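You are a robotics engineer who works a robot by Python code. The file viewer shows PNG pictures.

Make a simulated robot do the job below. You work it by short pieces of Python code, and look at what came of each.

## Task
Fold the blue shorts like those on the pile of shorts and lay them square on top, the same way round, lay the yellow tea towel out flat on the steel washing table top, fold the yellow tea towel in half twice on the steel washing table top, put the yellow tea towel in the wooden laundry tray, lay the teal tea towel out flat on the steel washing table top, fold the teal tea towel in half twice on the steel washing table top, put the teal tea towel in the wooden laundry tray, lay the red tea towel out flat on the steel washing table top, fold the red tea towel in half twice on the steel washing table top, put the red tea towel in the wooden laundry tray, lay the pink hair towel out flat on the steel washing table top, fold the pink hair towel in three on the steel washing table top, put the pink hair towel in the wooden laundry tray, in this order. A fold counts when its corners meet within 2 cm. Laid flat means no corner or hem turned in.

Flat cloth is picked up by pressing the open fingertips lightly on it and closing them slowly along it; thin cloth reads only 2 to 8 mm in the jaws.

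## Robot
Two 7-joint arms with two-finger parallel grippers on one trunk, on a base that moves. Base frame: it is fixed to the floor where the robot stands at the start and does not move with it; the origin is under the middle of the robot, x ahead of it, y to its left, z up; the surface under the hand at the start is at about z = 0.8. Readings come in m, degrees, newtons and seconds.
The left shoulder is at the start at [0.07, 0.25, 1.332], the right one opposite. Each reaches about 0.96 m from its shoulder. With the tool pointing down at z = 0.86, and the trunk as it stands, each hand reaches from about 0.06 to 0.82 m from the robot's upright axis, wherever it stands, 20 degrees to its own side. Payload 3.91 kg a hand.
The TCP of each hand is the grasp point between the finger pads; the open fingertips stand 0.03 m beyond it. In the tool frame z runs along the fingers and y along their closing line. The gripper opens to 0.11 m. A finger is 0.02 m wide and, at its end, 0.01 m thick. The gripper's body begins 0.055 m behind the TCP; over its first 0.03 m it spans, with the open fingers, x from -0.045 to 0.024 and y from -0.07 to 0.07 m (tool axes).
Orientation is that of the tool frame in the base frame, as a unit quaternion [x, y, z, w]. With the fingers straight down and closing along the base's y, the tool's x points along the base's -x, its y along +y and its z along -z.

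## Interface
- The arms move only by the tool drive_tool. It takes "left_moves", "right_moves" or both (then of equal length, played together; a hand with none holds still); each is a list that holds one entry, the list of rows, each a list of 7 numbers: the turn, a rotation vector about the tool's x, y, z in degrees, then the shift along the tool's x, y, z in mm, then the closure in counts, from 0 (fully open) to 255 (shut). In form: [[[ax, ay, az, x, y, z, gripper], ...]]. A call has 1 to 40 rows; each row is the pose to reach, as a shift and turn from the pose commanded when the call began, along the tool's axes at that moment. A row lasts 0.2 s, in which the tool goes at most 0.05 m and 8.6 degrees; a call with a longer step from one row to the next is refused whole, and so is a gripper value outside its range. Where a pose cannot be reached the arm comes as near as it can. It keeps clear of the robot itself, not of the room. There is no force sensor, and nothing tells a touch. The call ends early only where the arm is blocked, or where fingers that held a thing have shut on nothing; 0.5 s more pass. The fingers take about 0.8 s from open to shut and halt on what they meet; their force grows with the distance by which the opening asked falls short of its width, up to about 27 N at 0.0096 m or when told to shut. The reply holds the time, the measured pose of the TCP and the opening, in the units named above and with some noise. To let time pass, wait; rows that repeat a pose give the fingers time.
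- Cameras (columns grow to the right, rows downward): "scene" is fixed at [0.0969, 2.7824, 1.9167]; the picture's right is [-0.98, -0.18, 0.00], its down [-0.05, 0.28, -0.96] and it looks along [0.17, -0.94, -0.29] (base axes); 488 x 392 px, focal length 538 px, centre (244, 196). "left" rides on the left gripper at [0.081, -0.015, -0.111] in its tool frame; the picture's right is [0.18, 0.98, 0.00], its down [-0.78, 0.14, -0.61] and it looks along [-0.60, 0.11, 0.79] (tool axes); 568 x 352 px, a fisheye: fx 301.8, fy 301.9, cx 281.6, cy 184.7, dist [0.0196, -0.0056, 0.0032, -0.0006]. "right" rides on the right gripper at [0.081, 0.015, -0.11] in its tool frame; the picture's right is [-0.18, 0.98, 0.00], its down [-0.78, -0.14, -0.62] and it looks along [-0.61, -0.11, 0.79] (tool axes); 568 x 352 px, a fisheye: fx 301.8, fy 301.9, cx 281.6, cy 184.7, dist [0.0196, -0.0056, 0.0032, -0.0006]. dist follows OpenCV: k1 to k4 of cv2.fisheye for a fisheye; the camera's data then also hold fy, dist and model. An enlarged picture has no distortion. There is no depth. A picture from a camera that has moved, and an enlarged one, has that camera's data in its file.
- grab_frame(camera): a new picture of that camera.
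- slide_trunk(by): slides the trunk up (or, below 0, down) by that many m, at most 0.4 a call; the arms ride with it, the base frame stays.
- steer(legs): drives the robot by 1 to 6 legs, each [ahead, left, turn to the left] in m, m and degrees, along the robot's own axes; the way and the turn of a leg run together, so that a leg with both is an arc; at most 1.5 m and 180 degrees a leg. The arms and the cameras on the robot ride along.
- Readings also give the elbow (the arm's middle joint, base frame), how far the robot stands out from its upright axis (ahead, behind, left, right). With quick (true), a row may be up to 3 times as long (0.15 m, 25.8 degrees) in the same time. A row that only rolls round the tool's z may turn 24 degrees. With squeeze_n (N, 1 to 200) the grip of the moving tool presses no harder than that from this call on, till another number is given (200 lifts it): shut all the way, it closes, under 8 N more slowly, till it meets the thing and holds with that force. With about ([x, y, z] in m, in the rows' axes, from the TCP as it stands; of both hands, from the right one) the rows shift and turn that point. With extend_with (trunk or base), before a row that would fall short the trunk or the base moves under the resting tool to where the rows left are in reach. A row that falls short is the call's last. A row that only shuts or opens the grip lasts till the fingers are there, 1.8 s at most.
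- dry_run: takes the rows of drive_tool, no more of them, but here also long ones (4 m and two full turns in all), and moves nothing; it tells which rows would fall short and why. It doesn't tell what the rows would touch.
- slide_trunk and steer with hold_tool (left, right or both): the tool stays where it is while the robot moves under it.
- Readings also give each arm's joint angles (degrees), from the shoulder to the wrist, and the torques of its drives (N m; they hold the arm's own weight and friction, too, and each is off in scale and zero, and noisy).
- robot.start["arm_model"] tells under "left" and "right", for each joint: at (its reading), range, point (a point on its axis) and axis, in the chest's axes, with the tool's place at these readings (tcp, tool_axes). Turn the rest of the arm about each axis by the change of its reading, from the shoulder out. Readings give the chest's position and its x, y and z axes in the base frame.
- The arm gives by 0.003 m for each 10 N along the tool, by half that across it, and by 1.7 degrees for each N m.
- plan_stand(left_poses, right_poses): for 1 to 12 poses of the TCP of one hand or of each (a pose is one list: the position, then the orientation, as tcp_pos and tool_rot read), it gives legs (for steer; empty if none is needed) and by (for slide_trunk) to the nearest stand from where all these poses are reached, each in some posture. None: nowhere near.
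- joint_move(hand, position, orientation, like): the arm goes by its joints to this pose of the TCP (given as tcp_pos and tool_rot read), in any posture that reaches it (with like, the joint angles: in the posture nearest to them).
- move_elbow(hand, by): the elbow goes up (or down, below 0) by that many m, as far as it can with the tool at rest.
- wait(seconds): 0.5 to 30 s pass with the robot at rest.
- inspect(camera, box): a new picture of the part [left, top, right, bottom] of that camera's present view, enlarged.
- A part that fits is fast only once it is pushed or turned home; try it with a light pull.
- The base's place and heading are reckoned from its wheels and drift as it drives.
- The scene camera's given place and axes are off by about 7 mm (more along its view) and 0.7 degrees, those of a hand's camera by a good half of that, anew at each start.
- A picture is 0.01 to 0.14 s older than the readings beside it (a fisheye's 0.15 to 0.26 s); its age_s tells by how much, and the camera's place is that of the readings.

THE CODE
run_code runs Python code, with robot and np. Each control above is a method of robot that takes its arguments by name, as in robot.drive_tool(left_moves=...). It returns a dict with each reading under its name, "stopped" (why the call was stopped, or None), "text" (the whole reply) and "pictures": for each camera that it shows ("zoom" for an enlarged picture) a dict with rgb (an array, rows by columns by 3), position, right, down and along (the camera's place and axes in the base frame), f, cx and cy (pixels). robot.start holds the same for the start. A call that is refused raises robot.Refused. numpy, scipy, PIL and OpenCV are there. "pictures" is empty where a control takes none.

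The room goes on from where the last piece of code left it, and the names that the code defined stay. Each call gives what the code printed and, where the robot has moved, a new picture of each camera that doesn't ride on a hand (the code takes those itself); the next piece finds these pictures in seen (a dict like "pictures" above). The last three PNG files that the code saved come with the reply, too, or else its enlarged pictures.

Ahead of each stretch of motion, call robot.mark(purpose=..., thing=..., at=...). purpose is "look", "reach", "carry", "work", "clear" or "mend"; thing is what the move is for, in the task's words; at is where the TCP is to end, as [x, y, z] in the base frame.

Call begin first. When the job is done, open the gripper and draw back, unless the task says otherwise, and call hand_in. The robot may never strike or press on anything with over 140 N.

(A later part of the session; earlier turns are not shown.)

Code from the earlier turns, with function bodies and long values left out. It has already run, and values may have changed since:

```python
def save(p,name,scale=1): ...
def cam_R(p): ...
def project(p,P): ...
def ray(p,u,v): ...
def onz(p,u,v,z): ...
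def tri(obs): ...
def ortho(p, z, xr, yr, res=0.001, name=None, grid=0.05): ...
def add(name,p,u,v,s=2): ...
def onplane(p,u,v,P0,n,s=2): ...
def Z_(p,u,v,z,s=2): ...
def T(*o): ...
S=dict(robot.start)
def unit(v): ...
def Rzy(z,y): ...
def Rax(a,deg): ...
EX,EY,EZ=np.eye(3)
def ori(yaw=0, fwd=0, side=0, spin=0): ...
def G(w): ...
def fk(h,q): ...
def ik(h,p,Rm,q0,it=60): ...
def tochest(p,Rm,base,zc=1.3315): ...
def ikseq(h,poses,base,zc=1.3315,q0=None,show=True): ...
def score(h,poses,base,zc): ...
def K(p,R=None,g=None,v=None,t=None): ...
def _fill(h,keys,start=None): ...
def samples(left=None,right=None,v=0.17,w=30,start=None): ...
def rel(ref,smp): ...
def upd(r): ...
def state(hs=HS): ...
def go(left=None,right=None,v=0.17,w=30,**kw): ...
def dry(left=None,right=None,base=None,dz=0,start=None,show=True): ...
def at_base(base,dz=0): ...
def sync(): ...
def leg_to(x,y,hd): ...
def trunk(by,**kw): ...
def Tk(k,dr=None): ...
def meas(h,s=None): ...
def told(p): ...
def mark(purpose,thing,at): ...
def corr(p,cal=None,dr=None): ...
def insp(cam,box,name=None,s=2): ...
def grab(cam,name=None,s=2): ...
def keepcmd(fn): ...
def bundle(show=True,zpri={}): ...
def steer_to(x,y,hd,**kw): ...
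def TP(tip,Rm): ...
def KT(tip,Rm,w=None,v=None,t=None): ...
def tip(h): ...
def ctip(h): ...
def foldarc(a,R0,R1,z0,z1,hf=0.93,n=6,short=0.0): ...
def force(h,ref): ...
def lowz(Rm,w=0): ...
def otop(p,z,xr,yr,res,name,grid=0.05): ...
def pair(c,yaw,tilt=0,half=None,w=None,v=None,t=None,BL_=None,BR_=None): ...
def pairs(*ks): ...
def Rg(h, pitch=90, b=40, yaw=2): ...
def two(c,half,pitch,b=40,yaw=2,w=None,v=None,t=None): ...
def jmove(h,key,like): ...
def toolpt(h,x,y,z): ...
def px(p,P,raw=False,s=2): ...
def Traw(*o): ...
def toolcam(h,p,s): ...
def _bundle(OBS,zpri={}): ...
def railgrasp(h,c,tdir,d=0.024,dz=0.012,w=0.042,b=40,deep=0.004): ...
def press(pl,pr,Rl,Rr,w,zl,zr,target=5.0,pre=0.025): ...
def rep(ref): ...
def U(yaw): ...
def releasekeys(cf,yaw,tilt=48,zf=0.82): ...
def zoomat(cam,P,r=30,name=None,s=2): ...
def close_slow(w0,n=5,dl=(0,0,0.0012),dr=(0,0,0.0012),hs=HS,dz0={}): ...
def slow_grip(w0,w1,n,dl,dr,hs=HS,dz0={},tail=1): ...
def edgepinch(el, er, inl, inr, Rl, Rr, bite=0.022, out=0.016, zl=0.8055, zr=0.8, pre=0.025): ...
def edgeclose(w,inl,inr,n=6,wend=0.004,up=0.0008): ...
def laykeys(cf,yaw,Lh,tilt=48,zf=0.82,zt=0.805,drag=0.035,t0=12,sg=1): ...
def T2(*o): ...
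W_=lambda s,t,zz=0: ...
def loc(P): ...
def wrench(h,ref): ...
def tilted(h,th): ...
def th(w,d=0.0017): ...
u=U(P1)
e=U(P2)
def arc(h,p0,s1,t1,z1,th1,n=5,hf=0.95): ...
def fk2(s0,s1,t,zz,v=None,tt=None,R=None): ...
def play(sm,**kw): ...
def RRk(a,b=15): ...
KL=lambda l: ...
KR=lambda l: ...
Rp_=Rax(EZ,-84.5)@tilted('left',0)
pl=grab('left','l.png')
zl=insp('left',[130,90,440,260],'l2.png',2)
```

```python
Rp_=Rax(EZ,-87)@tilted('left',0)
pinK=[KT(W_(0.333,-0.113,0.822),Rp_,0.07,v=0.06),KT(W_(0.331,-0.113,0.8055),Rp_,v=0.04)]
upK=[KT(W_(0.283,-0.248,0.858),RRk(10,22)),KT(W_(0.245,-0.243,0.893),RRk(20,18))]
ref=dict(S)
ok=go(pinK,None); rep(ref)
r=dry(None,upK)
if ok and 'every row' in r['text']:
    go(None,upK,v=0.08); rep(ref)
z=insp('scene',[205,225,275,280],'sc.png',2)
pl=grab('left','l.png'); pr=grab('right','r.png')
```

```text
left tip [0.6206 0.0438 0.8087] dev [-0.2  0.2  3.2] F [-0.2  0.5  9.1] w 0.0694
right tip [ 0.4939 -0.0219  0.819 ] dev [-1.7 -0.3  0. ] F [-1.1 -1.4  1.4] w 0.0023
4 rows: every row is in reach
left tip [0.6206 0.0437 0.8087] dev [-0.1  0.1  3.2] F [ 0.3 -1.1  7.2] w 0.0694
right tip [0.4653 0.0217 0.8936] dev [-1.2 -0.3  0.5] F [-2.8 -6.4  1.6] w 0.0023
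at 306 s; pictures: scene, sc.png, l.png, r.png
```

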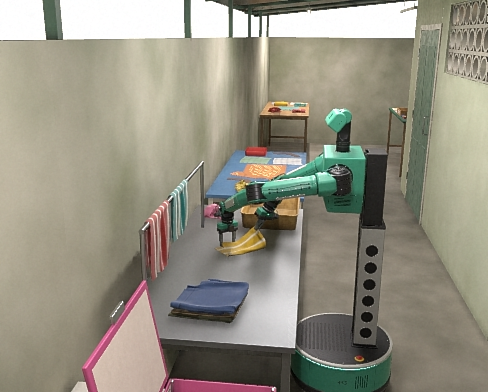

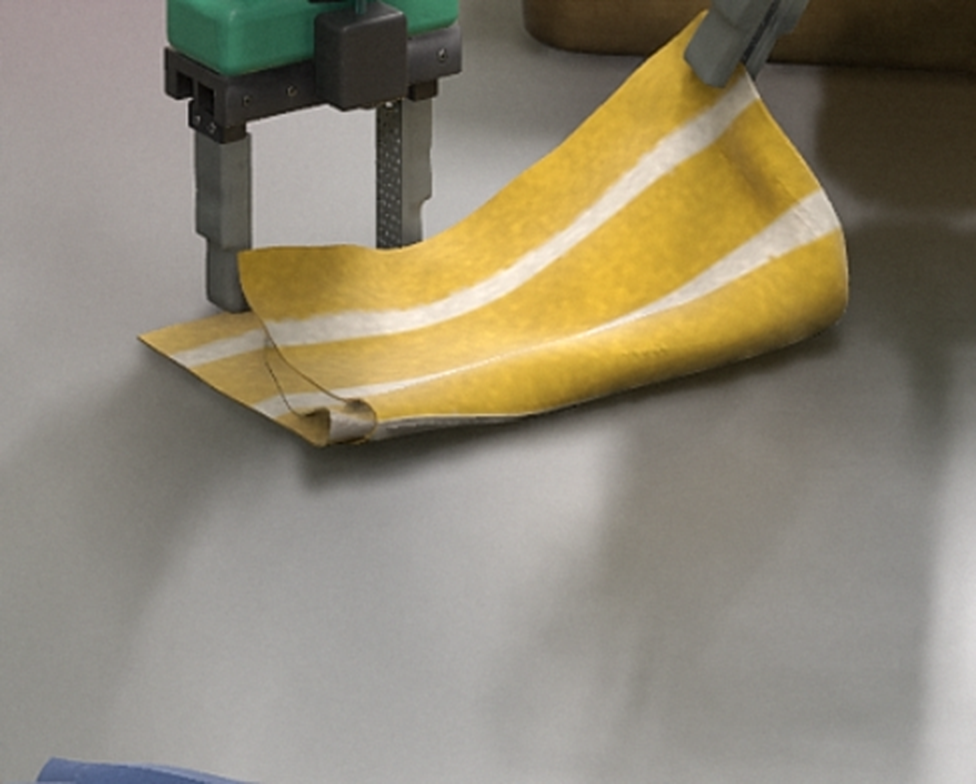

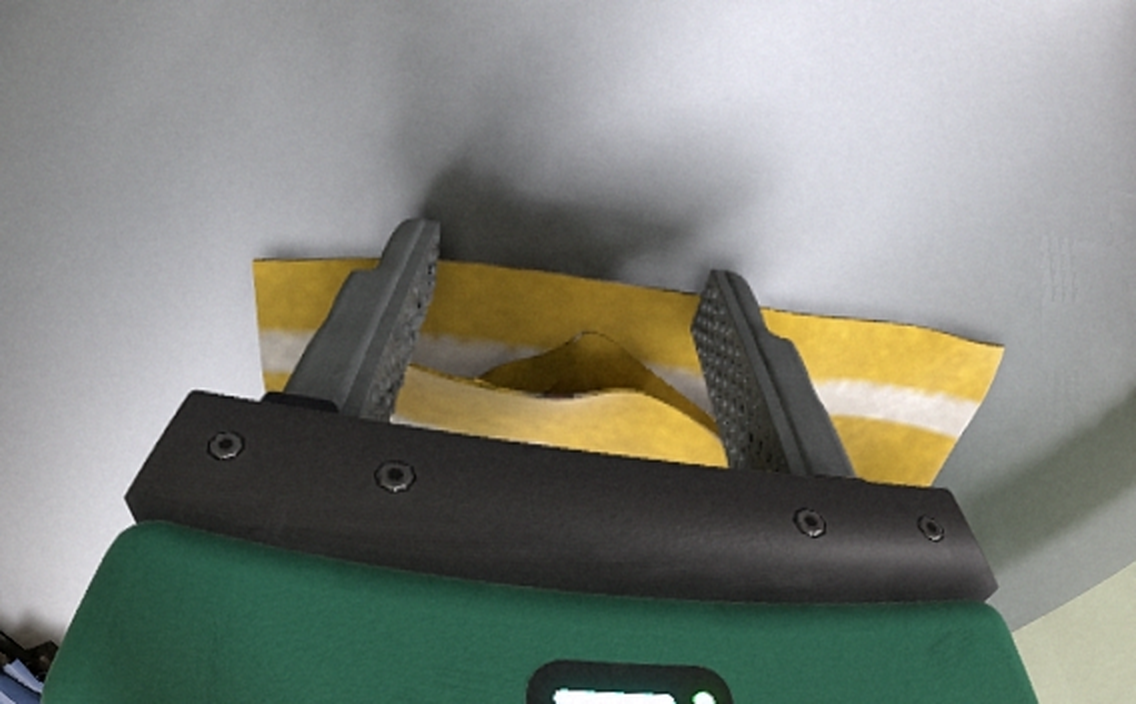

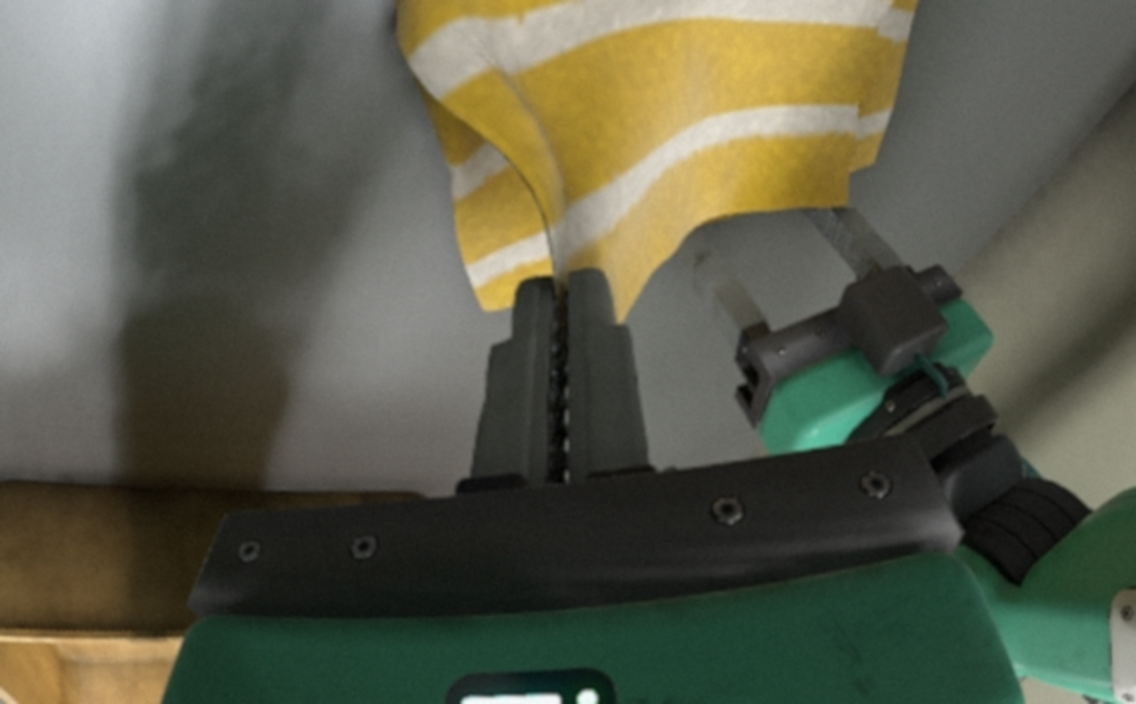

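```python
def curve3(pa,A,pb,B):
    # points A in picture pa, polyline B in picture pb -> 3D points
    out=[]; B=np.array(B,float); Bd=np.concatenate([np.linspace(B[i],B[i+1],20) for i in range(len(B)-1)])
    for a in A:
        best=min(((T((pa,*a),(pb,*b)),b) for b in Bd),key=lambda x:x[0][1][0]); out.append((best[0][0],best[0][1][0],best[1]))
    return out
Bs=[(238,252),(290,247),(345,245),(400,250),(430,238),(470,210),(550,150),(630,85),(703,10)]
Br=[(848,207),(800,209),(740,214),(700,226),(675,247),(650,280),(620,322)]
for P,er,b in curve3(pr,Br,z,Bs): print('B(right,scene)',loc(P),round(er,4),np.round(b))
for P,er,b in curve3(pl,[(412,366),(480,383),(550,398),(640,392),(690,412),(720,430)],pr,Br): print('B(left,right)',loc(P),round(er,4),np.round(b))
print([loc(Z_(pl,590,333,zz)) for zz in (0.81,0.815)],[loc(Z_(pl,650,372,zz)) for zz in (0.815,0.825)])
print(loc(Z_(pl,253,260,0.808)),loc(Z_(pl,1004,348,0.81)))
zl=insp('left',[190,130,390,250],'l2.png',2)
```

```text
B(right,scene) [ 0.2059 -0.1805  0.9205] 0.0 [642.  73.]
B(right,scene) [ 0.3056 -0.105   0.8328] 0.0 [342. 245.]
B(right,scene) [ 0.3057 -0.1354  0.8255] 0.0 [408. 247.]
B(right,scene) [ 0.3143 -0.1522  0.8209] 0.0021 [430. 238.]
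B(right,scene) [ 0.3309 -0.1612  0.814 ] 0.0013 [428. 239.]
B(right,scene) [ 0.3705 -0.1655  0.7968] 0.0 [388. 249.]
B(right,scene) [ 0.4293 -0.1745  0.7769] 0.0001 [333. 245.]
B(left,right) [ 0.3111 -0.0781  0.8342] 0.0 [840. 207.]
B(left,right) [ 0.3083 -0.0948  0.8327] 0.0002 [815. 208.]
B(left,right) [ 0.306  -0.113   0.8306] 0.0 [784. 210.]
B(left,right) [ 0.3078 -0.1372  0.8236] 0.0002 [734. 216.]
B(left,right) [ 0.3057 -0.1518  0.8258] 0.0001 [711. 223.]
B(left,right) [ 0.3037 -0.1612  0.8288] 0.0 [696. 229.]
[array([ 0.3142, -0.1221,  0.81  ]), array([ 0.3174, -0.121 ,  0.815 ])] [array([ 0.3086, -0.1406,  0.815 ]), array([ 0.3157, -0.1371,  0.825 ])]
[ 0.3164 -0.0253  0.808 ] [ 0.3428 -0.2595  0.81  ]
at 306 s; pictures: l2.png
```

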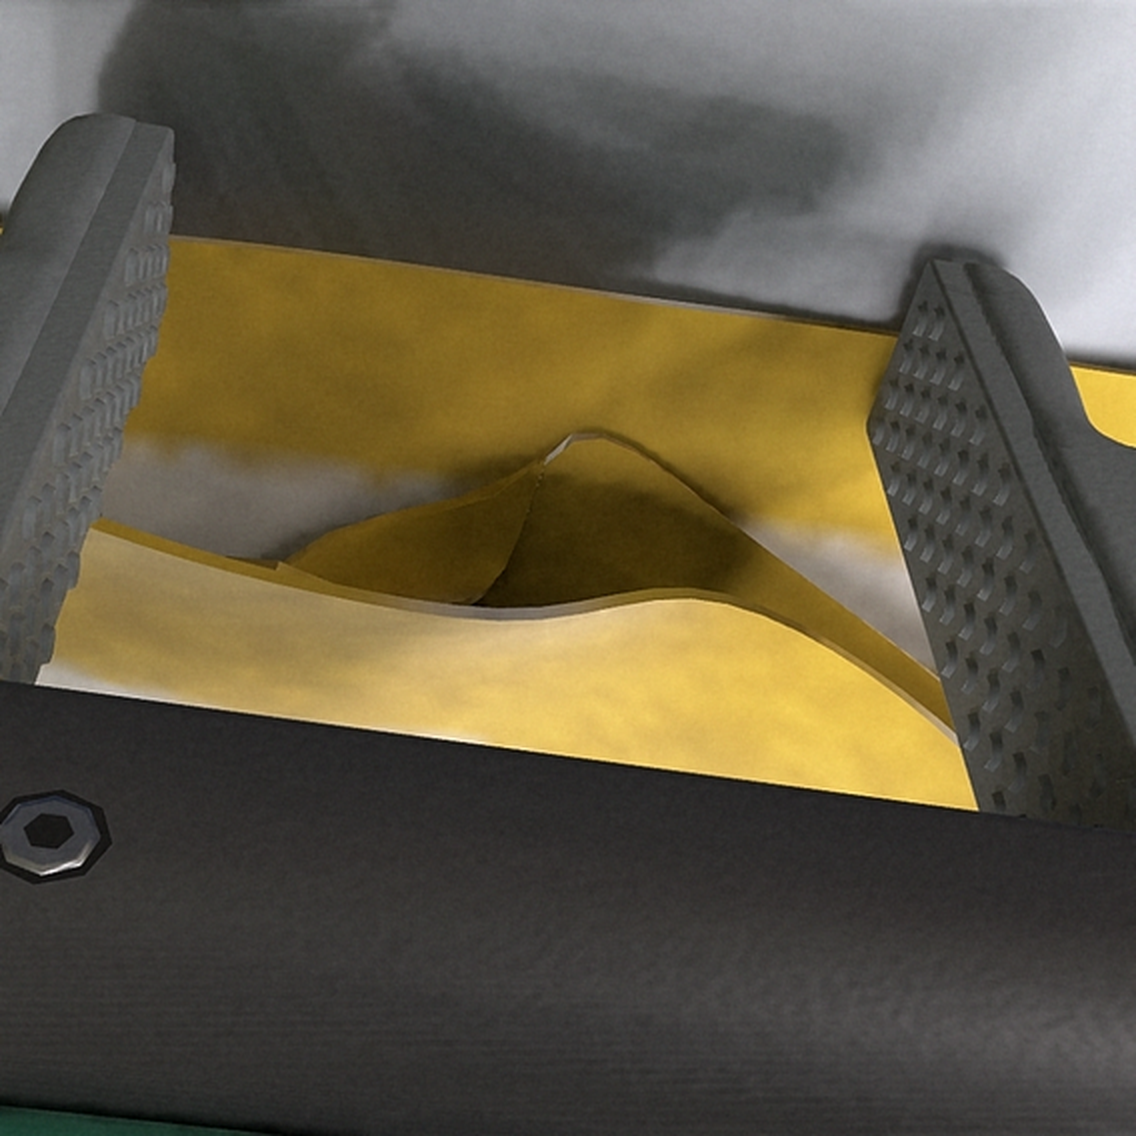

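```python
for lean,back in ((-30,0),(-30,20),(-22,15),(-35,25)):
    Rs=Rax(e,-back)@tilted('left',lean)
    ks=[KT(W_(0.34,-0.113,0.83),Rp_,0.06),KT(W_(0.35,-0.13,0.84),Rax(EZ,-40)@tilted('left',lean/2),0.04),KT(W_(0.32,-0.15,0.826),Rs,0.03),KT(W_(0.28,-0.15,0.822),Rs,0.03),KT(W_(0.27,-0.14,0.89),tilted('left',-10),0.0)]
    print(lean,back,np.round([Rs[:,2]@e,Rs[:,2]@u],2)); r=dry(ks,None)
```

```text
-30 0 [-0.5  0. ]
21 rows: every row is in reach
-30 20 [-0.5 -0.3]
23 rows: every row is in reach
-22 15 [-0.37 -0.24]
21 rows: every row is in reach
-35 25 [-0.57 -0.35]
24 rows: left hand would fall short: row 15, 16, 17 (row 15: the arm is stretched; short by 0.004 m and 4.0 degrees; another posture of the arm reaches the last pose; with extend_with the robot looks for a place from which the rows are in reach)
at 306 s; pictures: scene
```

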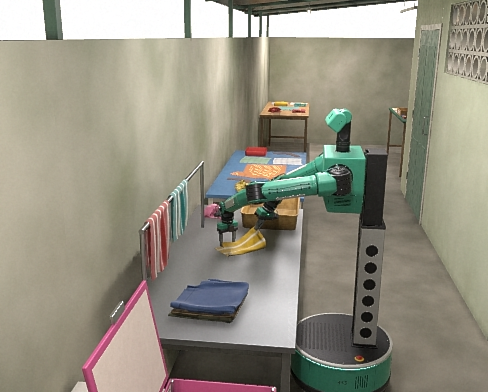

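```python
Rs=tilted('left',-30)
mark('mend','yellow tea towel',W_(0.292,-0.156,0.848))
ok=go([KT(W_(0.338,-0.113,0.825),Rp_,0.065,v=0.06),KT(W_(0.355,-0.13,0.838),Rax(EZ,-40)@tilted('left',-15),0.04),KT(W_(0.325,-0.156,0.829),Rs,0.036),KT(W_(0.30,-0.156,0.8245),Rs,0.036,v=0.05)],None,w=40); rep(ref)
z=insp('scene',[205,225,275,280],'sc.png',2)
zl=insp('left',[180,40,400,240],'l2.png',2); pr=grab('right','r.png')
```

```text
left tip [0.5673 0.0385 0.8254] dev [-0.8  0.2  1. ] F [-0.3 -0.1  3.3] w 0.0374
right tip [0.4653 0.0212 0.8934] dev [-1.1 -0.8  0.4] F [-3.3 -6.6  1.9] w 0.0023
at 310 s; pictures: scene, sc.png, l2.png, r.png
```

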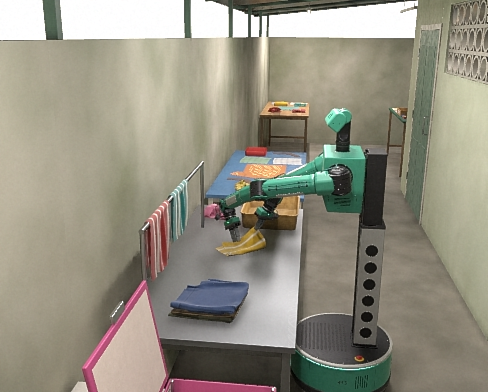

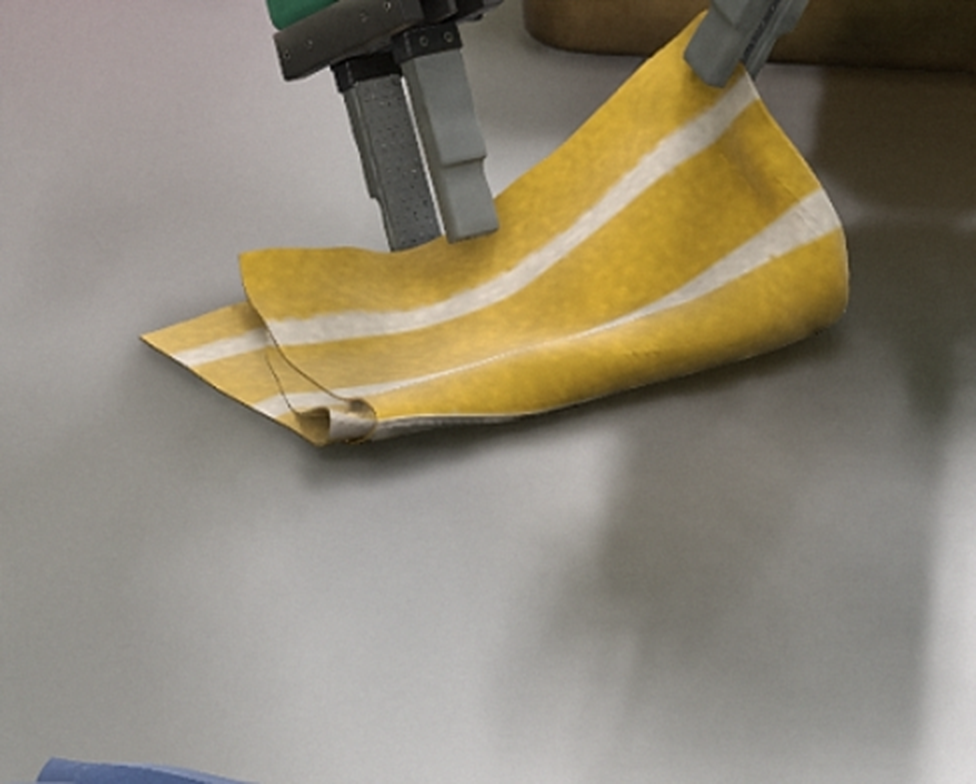

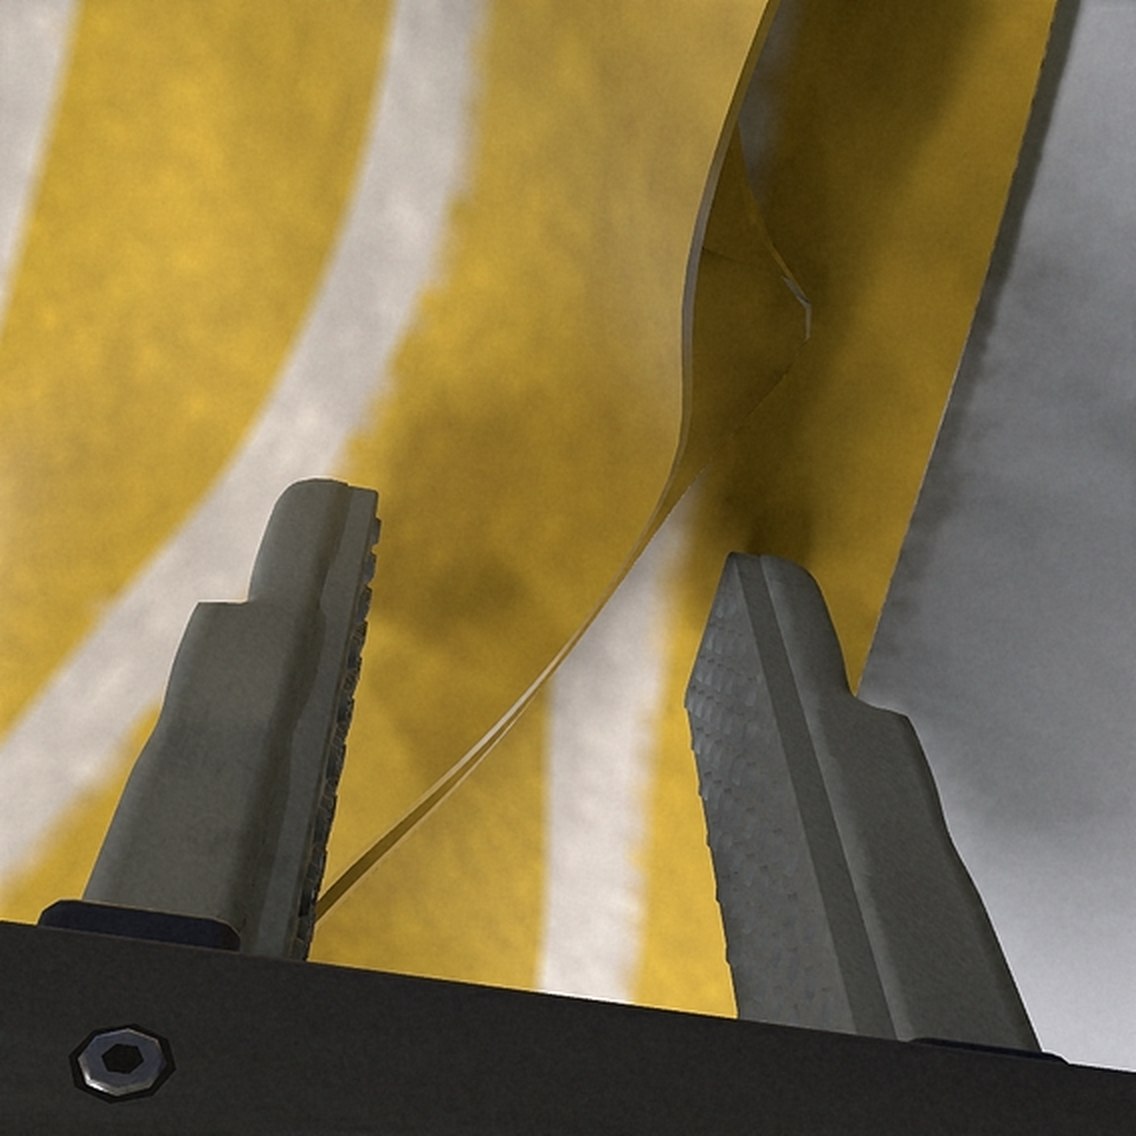

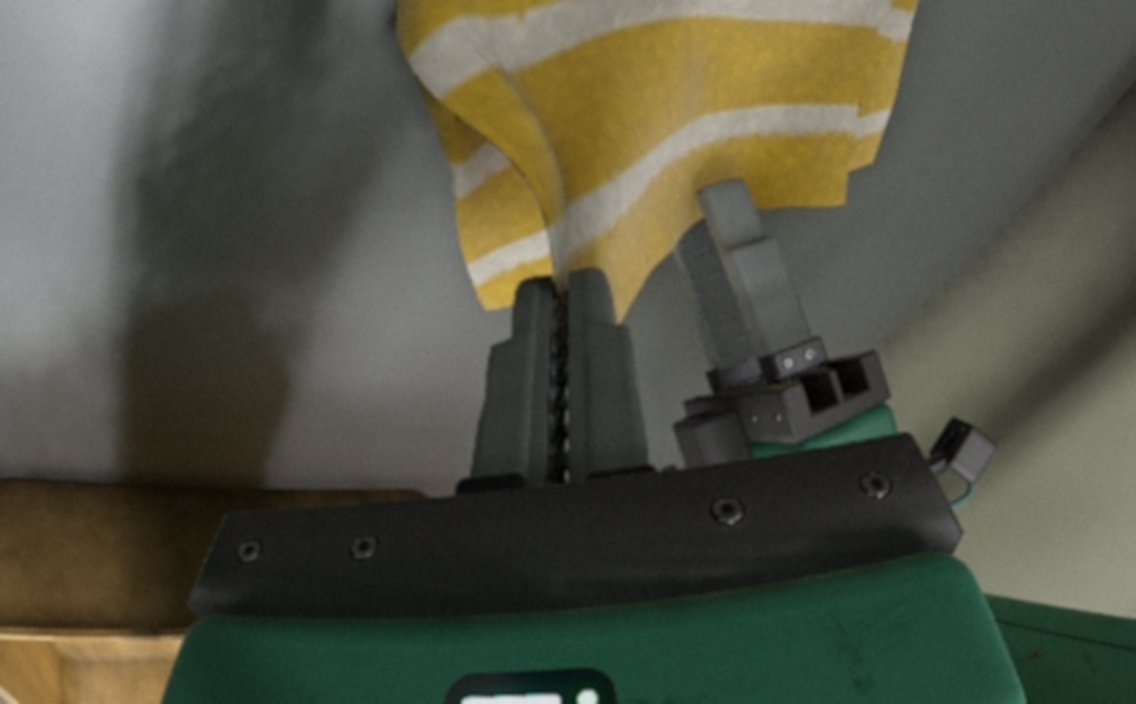

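```python
cl=Rs[:,1]*np.sign(Rs[:,1]@e)   # toward the lower finger
c0=W_(0.272,-0.152,0.8245)
ok=go([KT(c0,Rs,0.036,v=0.05)],None)
zl=insp('left',[180,40,400,240],'l1.png',1)
ok=go([KT(c0+cl*0.009+EZ*0.003,Rs,0.014,t=0.7),KT(c0+cl*0.014+EZ*0.005,Rs,0.0,t=0.7)],None); rep(ref)
z=insp('scene',[205,225,275,280],'sc.png',2)
zl=insp('left',[180,40,400,240],'l2.png',2)
```

```text
left tip [0.5601 0.0527 0.8231] dev [-0.3 -0.2  0.6] F [-2.3 -1.8  3.3] w 0.0051
right tip [0.4661 0.0215 0.8925] dev [-0.4 -0.5 -0.5] F [-0.7 -5.5 -0.6] w 0.0023
at 318 s; pictures: scene, l1.png, sc.png, l2.png
```

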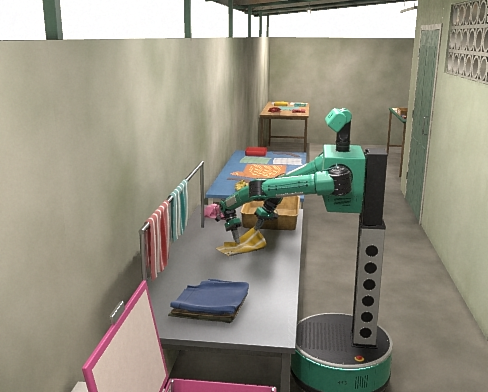

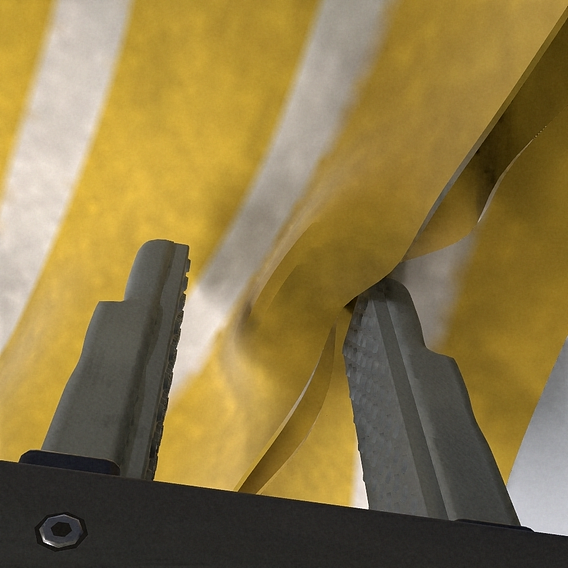

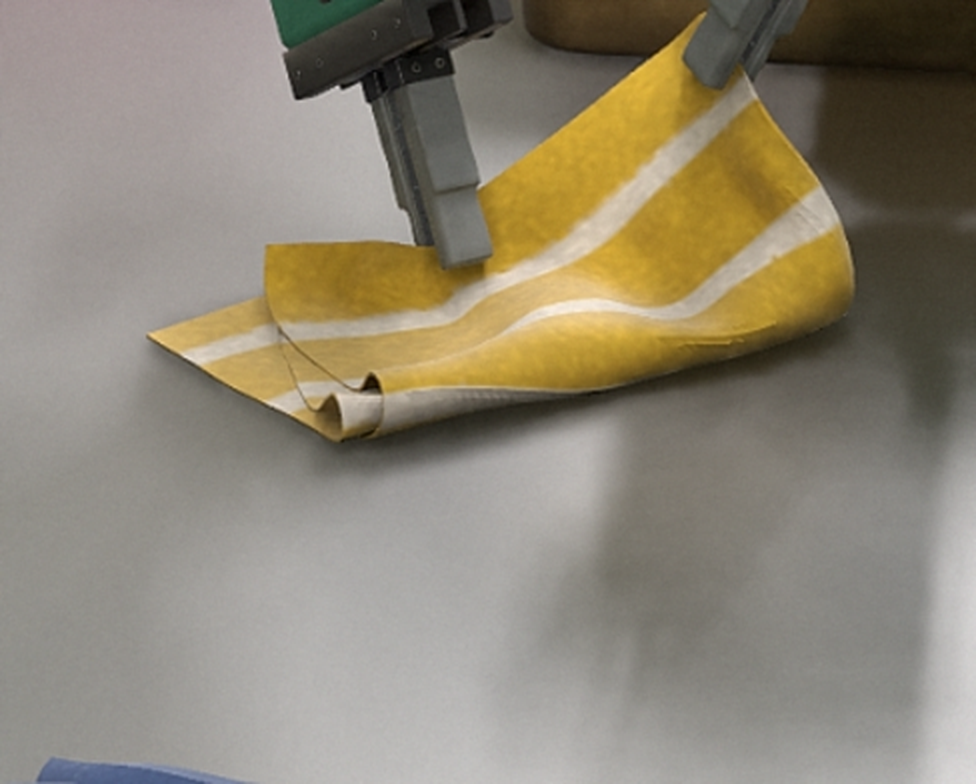

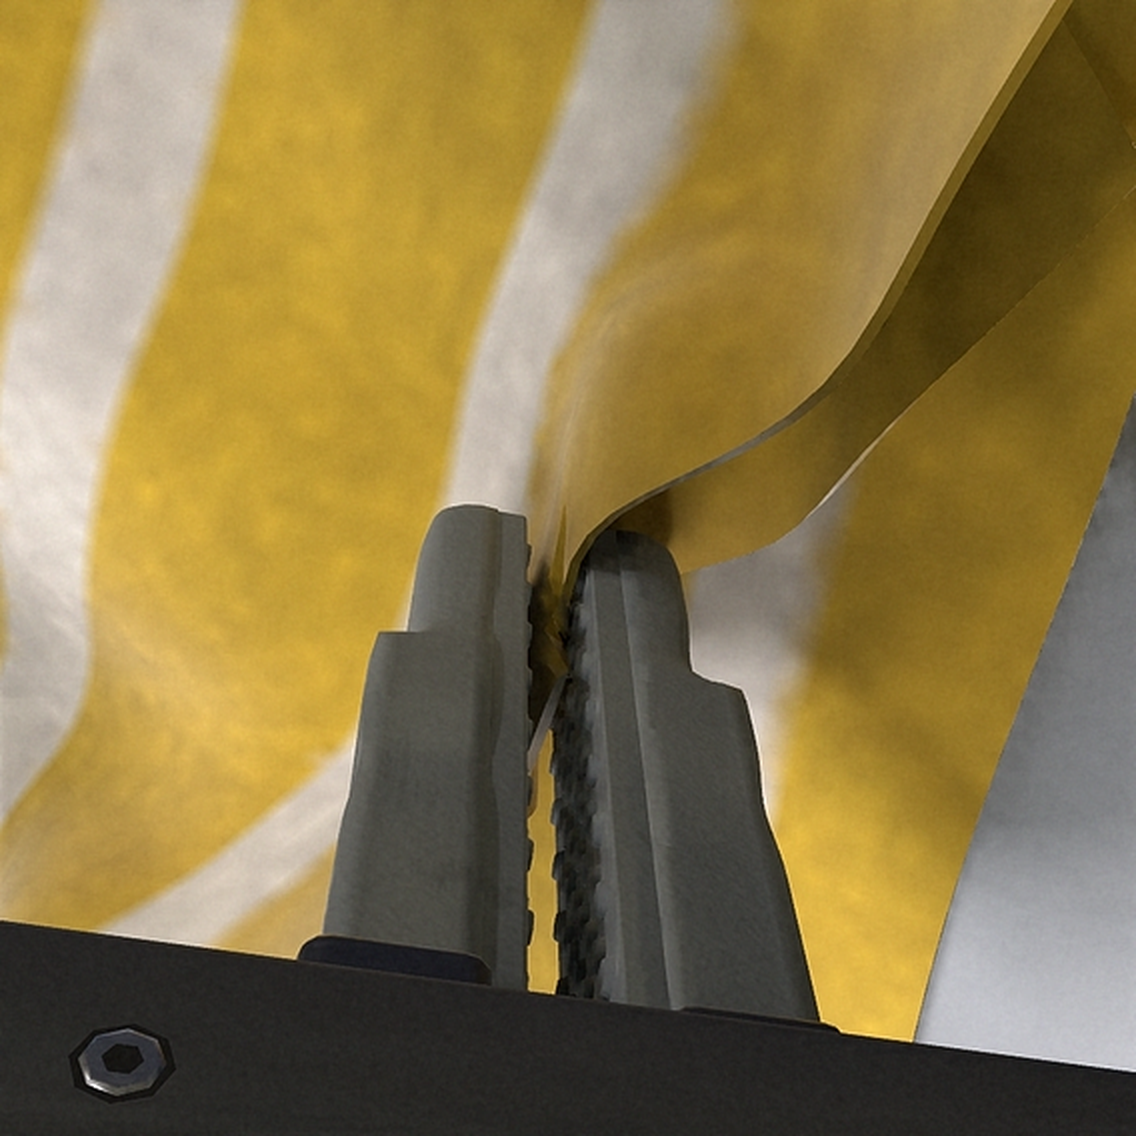

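```python
ok=go([KT(W_(0.275,-0.140,0.858),tilted('left',-20),v=0.07),KT(W_(0.243,-0.131,0.897),tilted('left',-8),v=0.07)],None); rep(ref); state()
z=insp('scene',[205,222,275,280],'sc.png',2)
pl=grab('left','l.png'); pr=grab('right','r.png')
```

```text
left tip [0.5485 0.0981 0.8967] dev [-0.4  0.6 -0.3] F [-0.5 -0.8  2.7] w 0.0031
right tip [0.4653 0.0219 0.8932] dev [-1.1 -0.1  0.2] F [-2.2 -5.5  1.1] w 0.0023
left p [0.5513 0.0952 0.9264] dev mm [-0.4  0.6 -0.3] rot 0.3 w 0.0031 q [  94.   17. -116.   87.   98.  -73.  -73.] elb [0.42 0.37 1.27]
right p [0.4518 0.0231 0.92  ] dev mm [-1.1 -0.1  0.2] rot 0.2 w 0.0023 q [  59.   19.  -85.  116.   34. -101.  136.] elb [ 0.39 -0.34  1.05]
t 319.9 chest [-0.0181, 0.0066, 1.2511] base [-0.025, 0.0061, 1.7]
at 320 s; pictures: scene, sc.png, l.png, r.png
```

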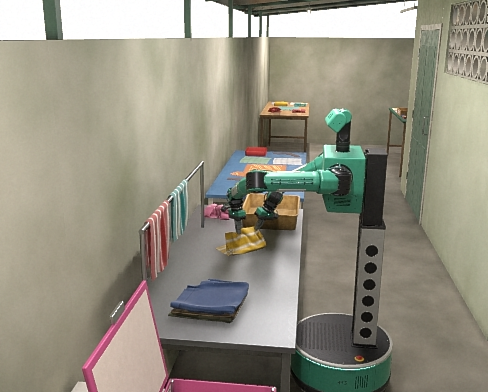

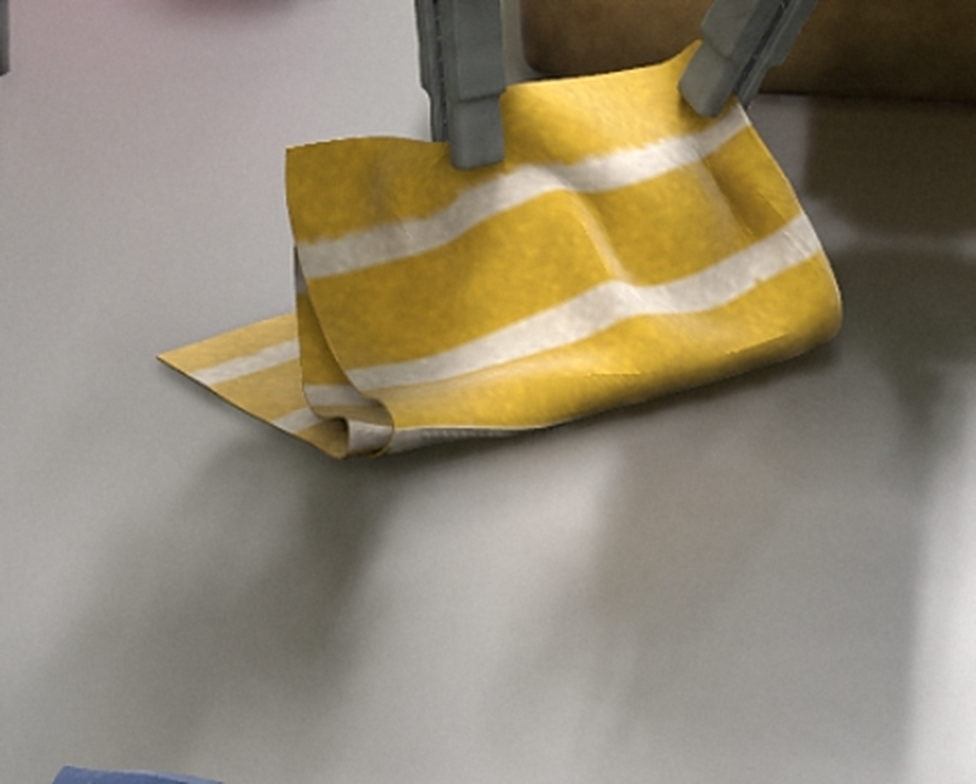

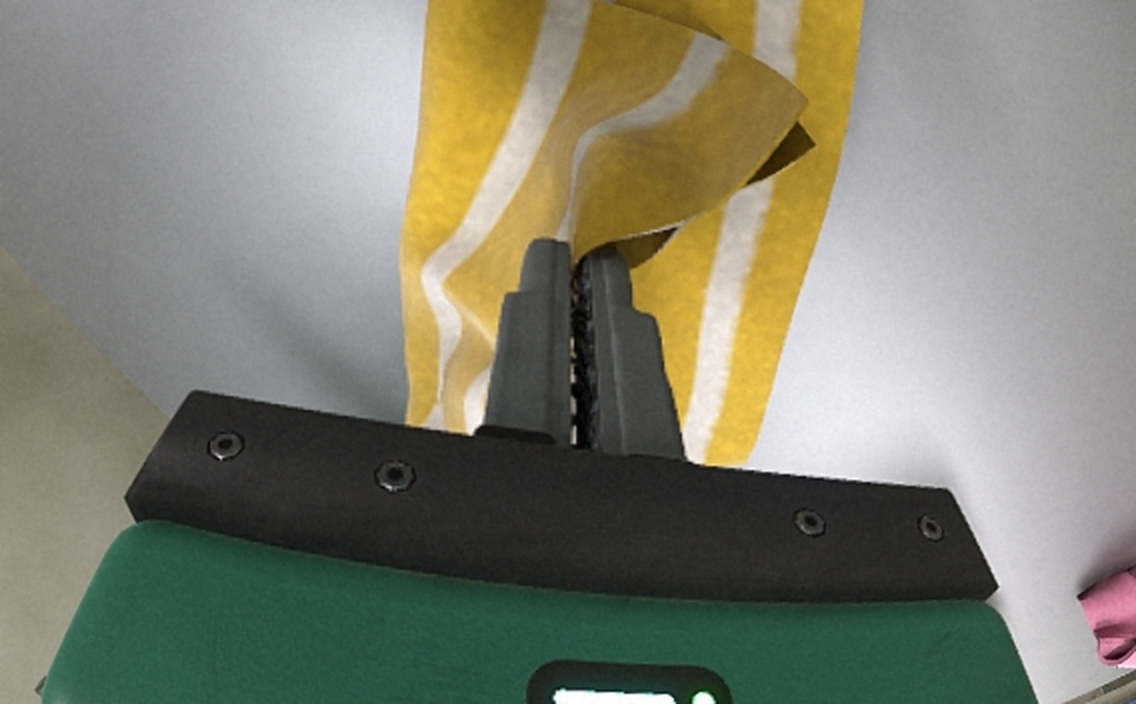

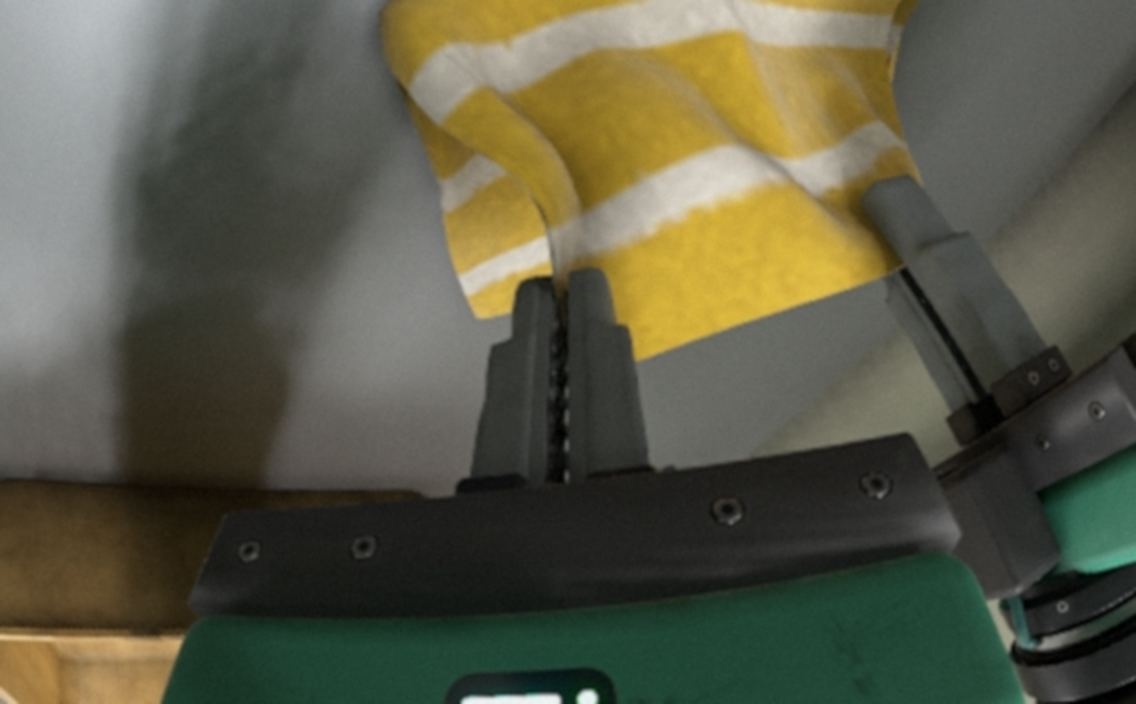

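```python
P,er=T((pl,808,101),(z,286,149)); print('B',loc(P),er); print([loc(Z_(pl,815,146,zz)) for zz in (0.85,0.86,0.87)])
print('TR scene',loc(Z_(z,156,358,0.808)),' before scene(136,338)->hand(0.318,-0.027); offset')
print('edge',[loc(Z_(pl,*pp,0.808)) for pp in [(862,5),(826,210),(752,460)]])
print('cc',[loc(Z_(pr,478,320,zz)) for zz in (0.803,0.808)])
print(loc(tip('left')),loc(tip('right')))
zl=insp('left',[270,0,440,140],'l2.png',2)
```

```text
B [ 0.2868 -0.0704  0.8978] [0.0036, 0.0036]
[array([ 0.3054, -0.092 ,  0.85  ]), array([ 0.3021, -0.0901,  0.86  ]), array([ 0.2989, -0.0883,  0.87  ])]
TR scene [ 0.3183 -0.0228  0.808 ]  before scene(136,338)->hand(0.318,-0.027); offset
edge [array([ 0.3193, -0.0424,  0.808 ]), array([ 0.3325, -0.1233,  0.808 ]), array([ 0.3511, -0.2607,  0.808 ])]
cc [array([ 0.3482, -0.2638,  0.803 ]), array([ 0.3421, -0.264 ,  0.808 ])]
[ 0.2424 -0.131   0.8967] [ 0.2444 -0.2438  0.8932]
at 320 s; pictures: l2.png
```

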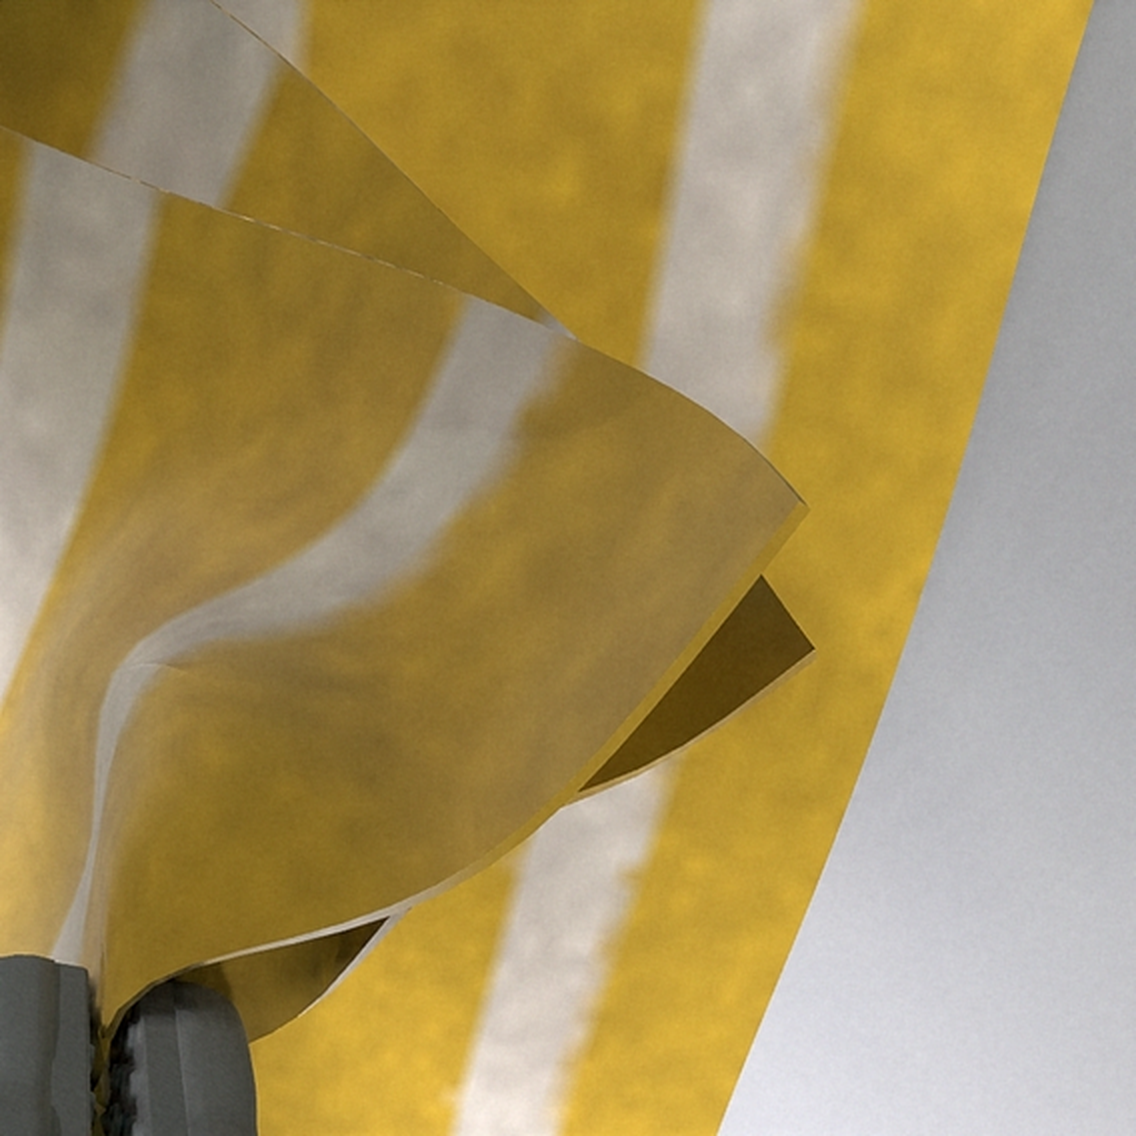

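```python
Z7=Rax(EZ,7)
go([KT(W_(0.263,-0.118,0.882),Z7@tilted('left',-10)),KT(W_(0.288,-0.112,0.851),Z7@tilted('left',-13)),KT(W_(0.296,-0.111,0.838),Z7@tilted('left',-14))],
   [KT(W_(0.276,-0.245,0.879),Z7@RRk(14,20)),KT(W_(0.302,-0.246,0.848),Z7@RRk(7,22)),KT(W_(0.310,-0.246,0.835),Z7@RRk(4,24))],v=0.07); rep(ref)
z=insp('scene',[205,222,275,280],'sc.png',2)
pl=grab('left','l.png'); pr=grab('right','r.png')
```

```text
left tip [0.5961 0.0673 0.8375] dev [-2.8 -3.5 -0.4] F [ -7.2 -10.5   1.7] w 0.0031
right tip [ 0.5087 -0.0261  0.8364] dev [1.2 2.1 1.2] F [4.7 7.4 1.7] w 0.0023
at 322 s; pictures: scene, sc.png, l.png, r.png
```

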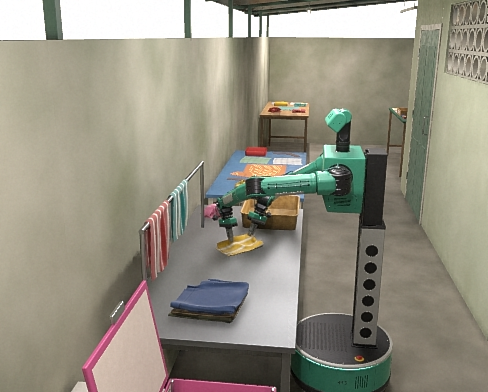

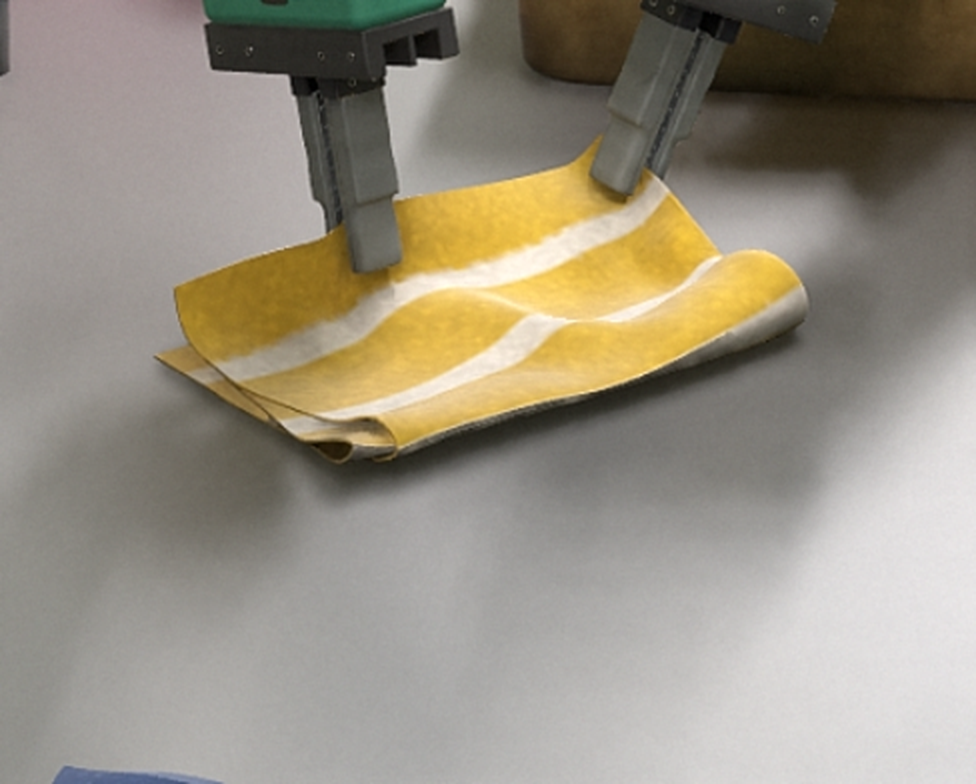

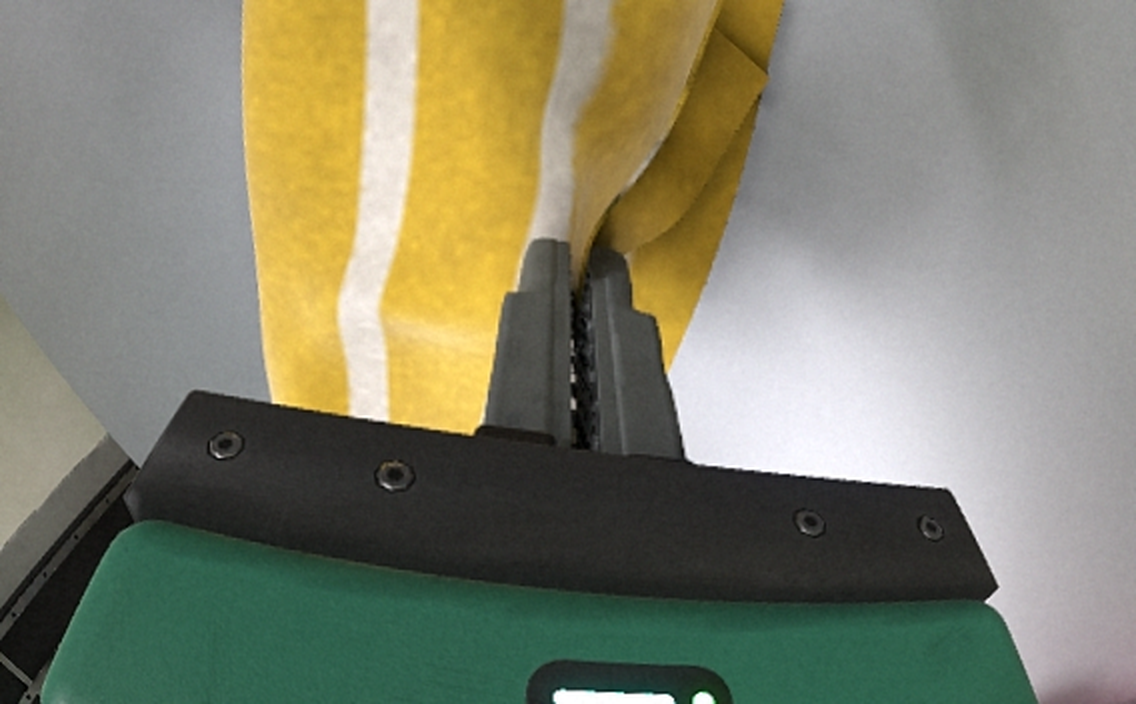

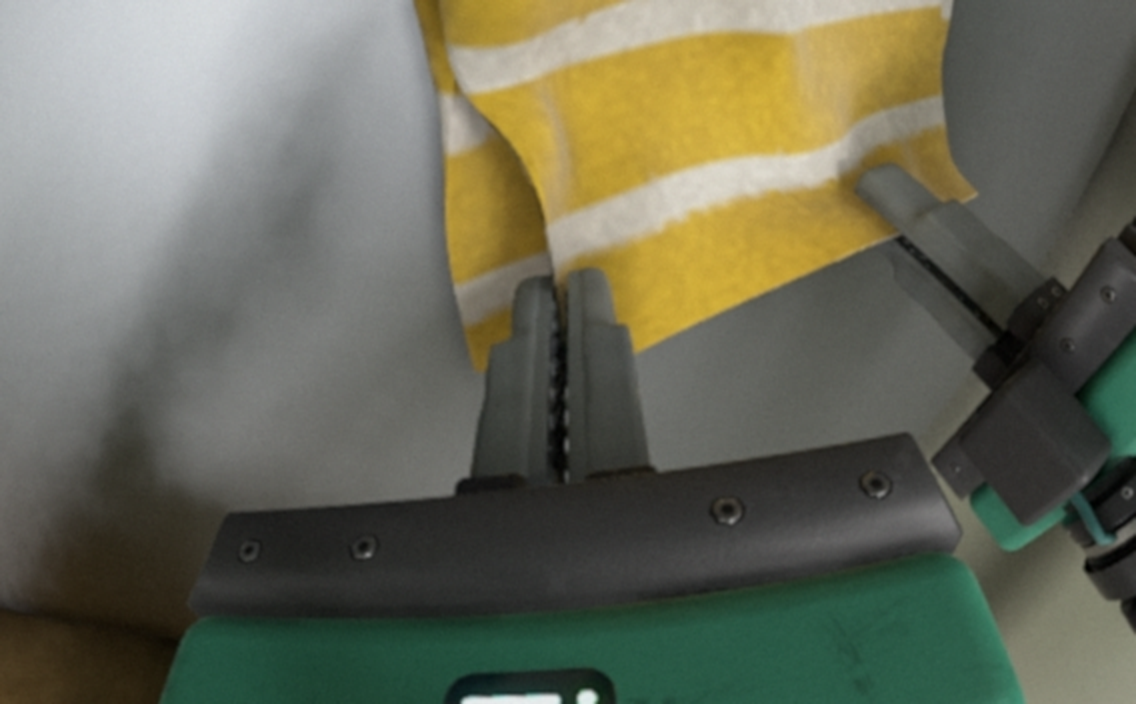

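```python
print('T',[loc(Z_(pl,768,77,zz)) for zz in (0.809,0.815)],'edge',loc(Z_(pl,783,3,0.808)))
P,er=T((pr,977,196),(z,174,290)); print('B',loc(P),er)
print('TR scene',loc(Z_(z,153,356,0.808)))
print('cc',[loc(Z_(pr,475,370,zz)) for zz in (0.803,0.808)])
zl=insp('left',[250,0,450,100],'l2.png',2)
print(loc(tip('left')),loc(tip('right')))
```

```text
T [array([ 0.324 , -0.0543,  0.809 ]), array([ 0.3233, -0.0538,  0.815 ])] edge [ 0.32   -0.0345  0.808 ]
B [ 0.3095 -0.0278  0.8372] [0.0021, 0.0021]
TR scene [ 0.3208 -0.0229  0.808 ]
cc [array([ 0.3476, -0.2643,  0.803 ]), array([ 0.3437, -0.2655,  0.808 ])]
[ 0.297  -0.1158  0.8375] [ 0.3091 -0.2431  0.8364]
at 322 s; pictures: l2.png
```

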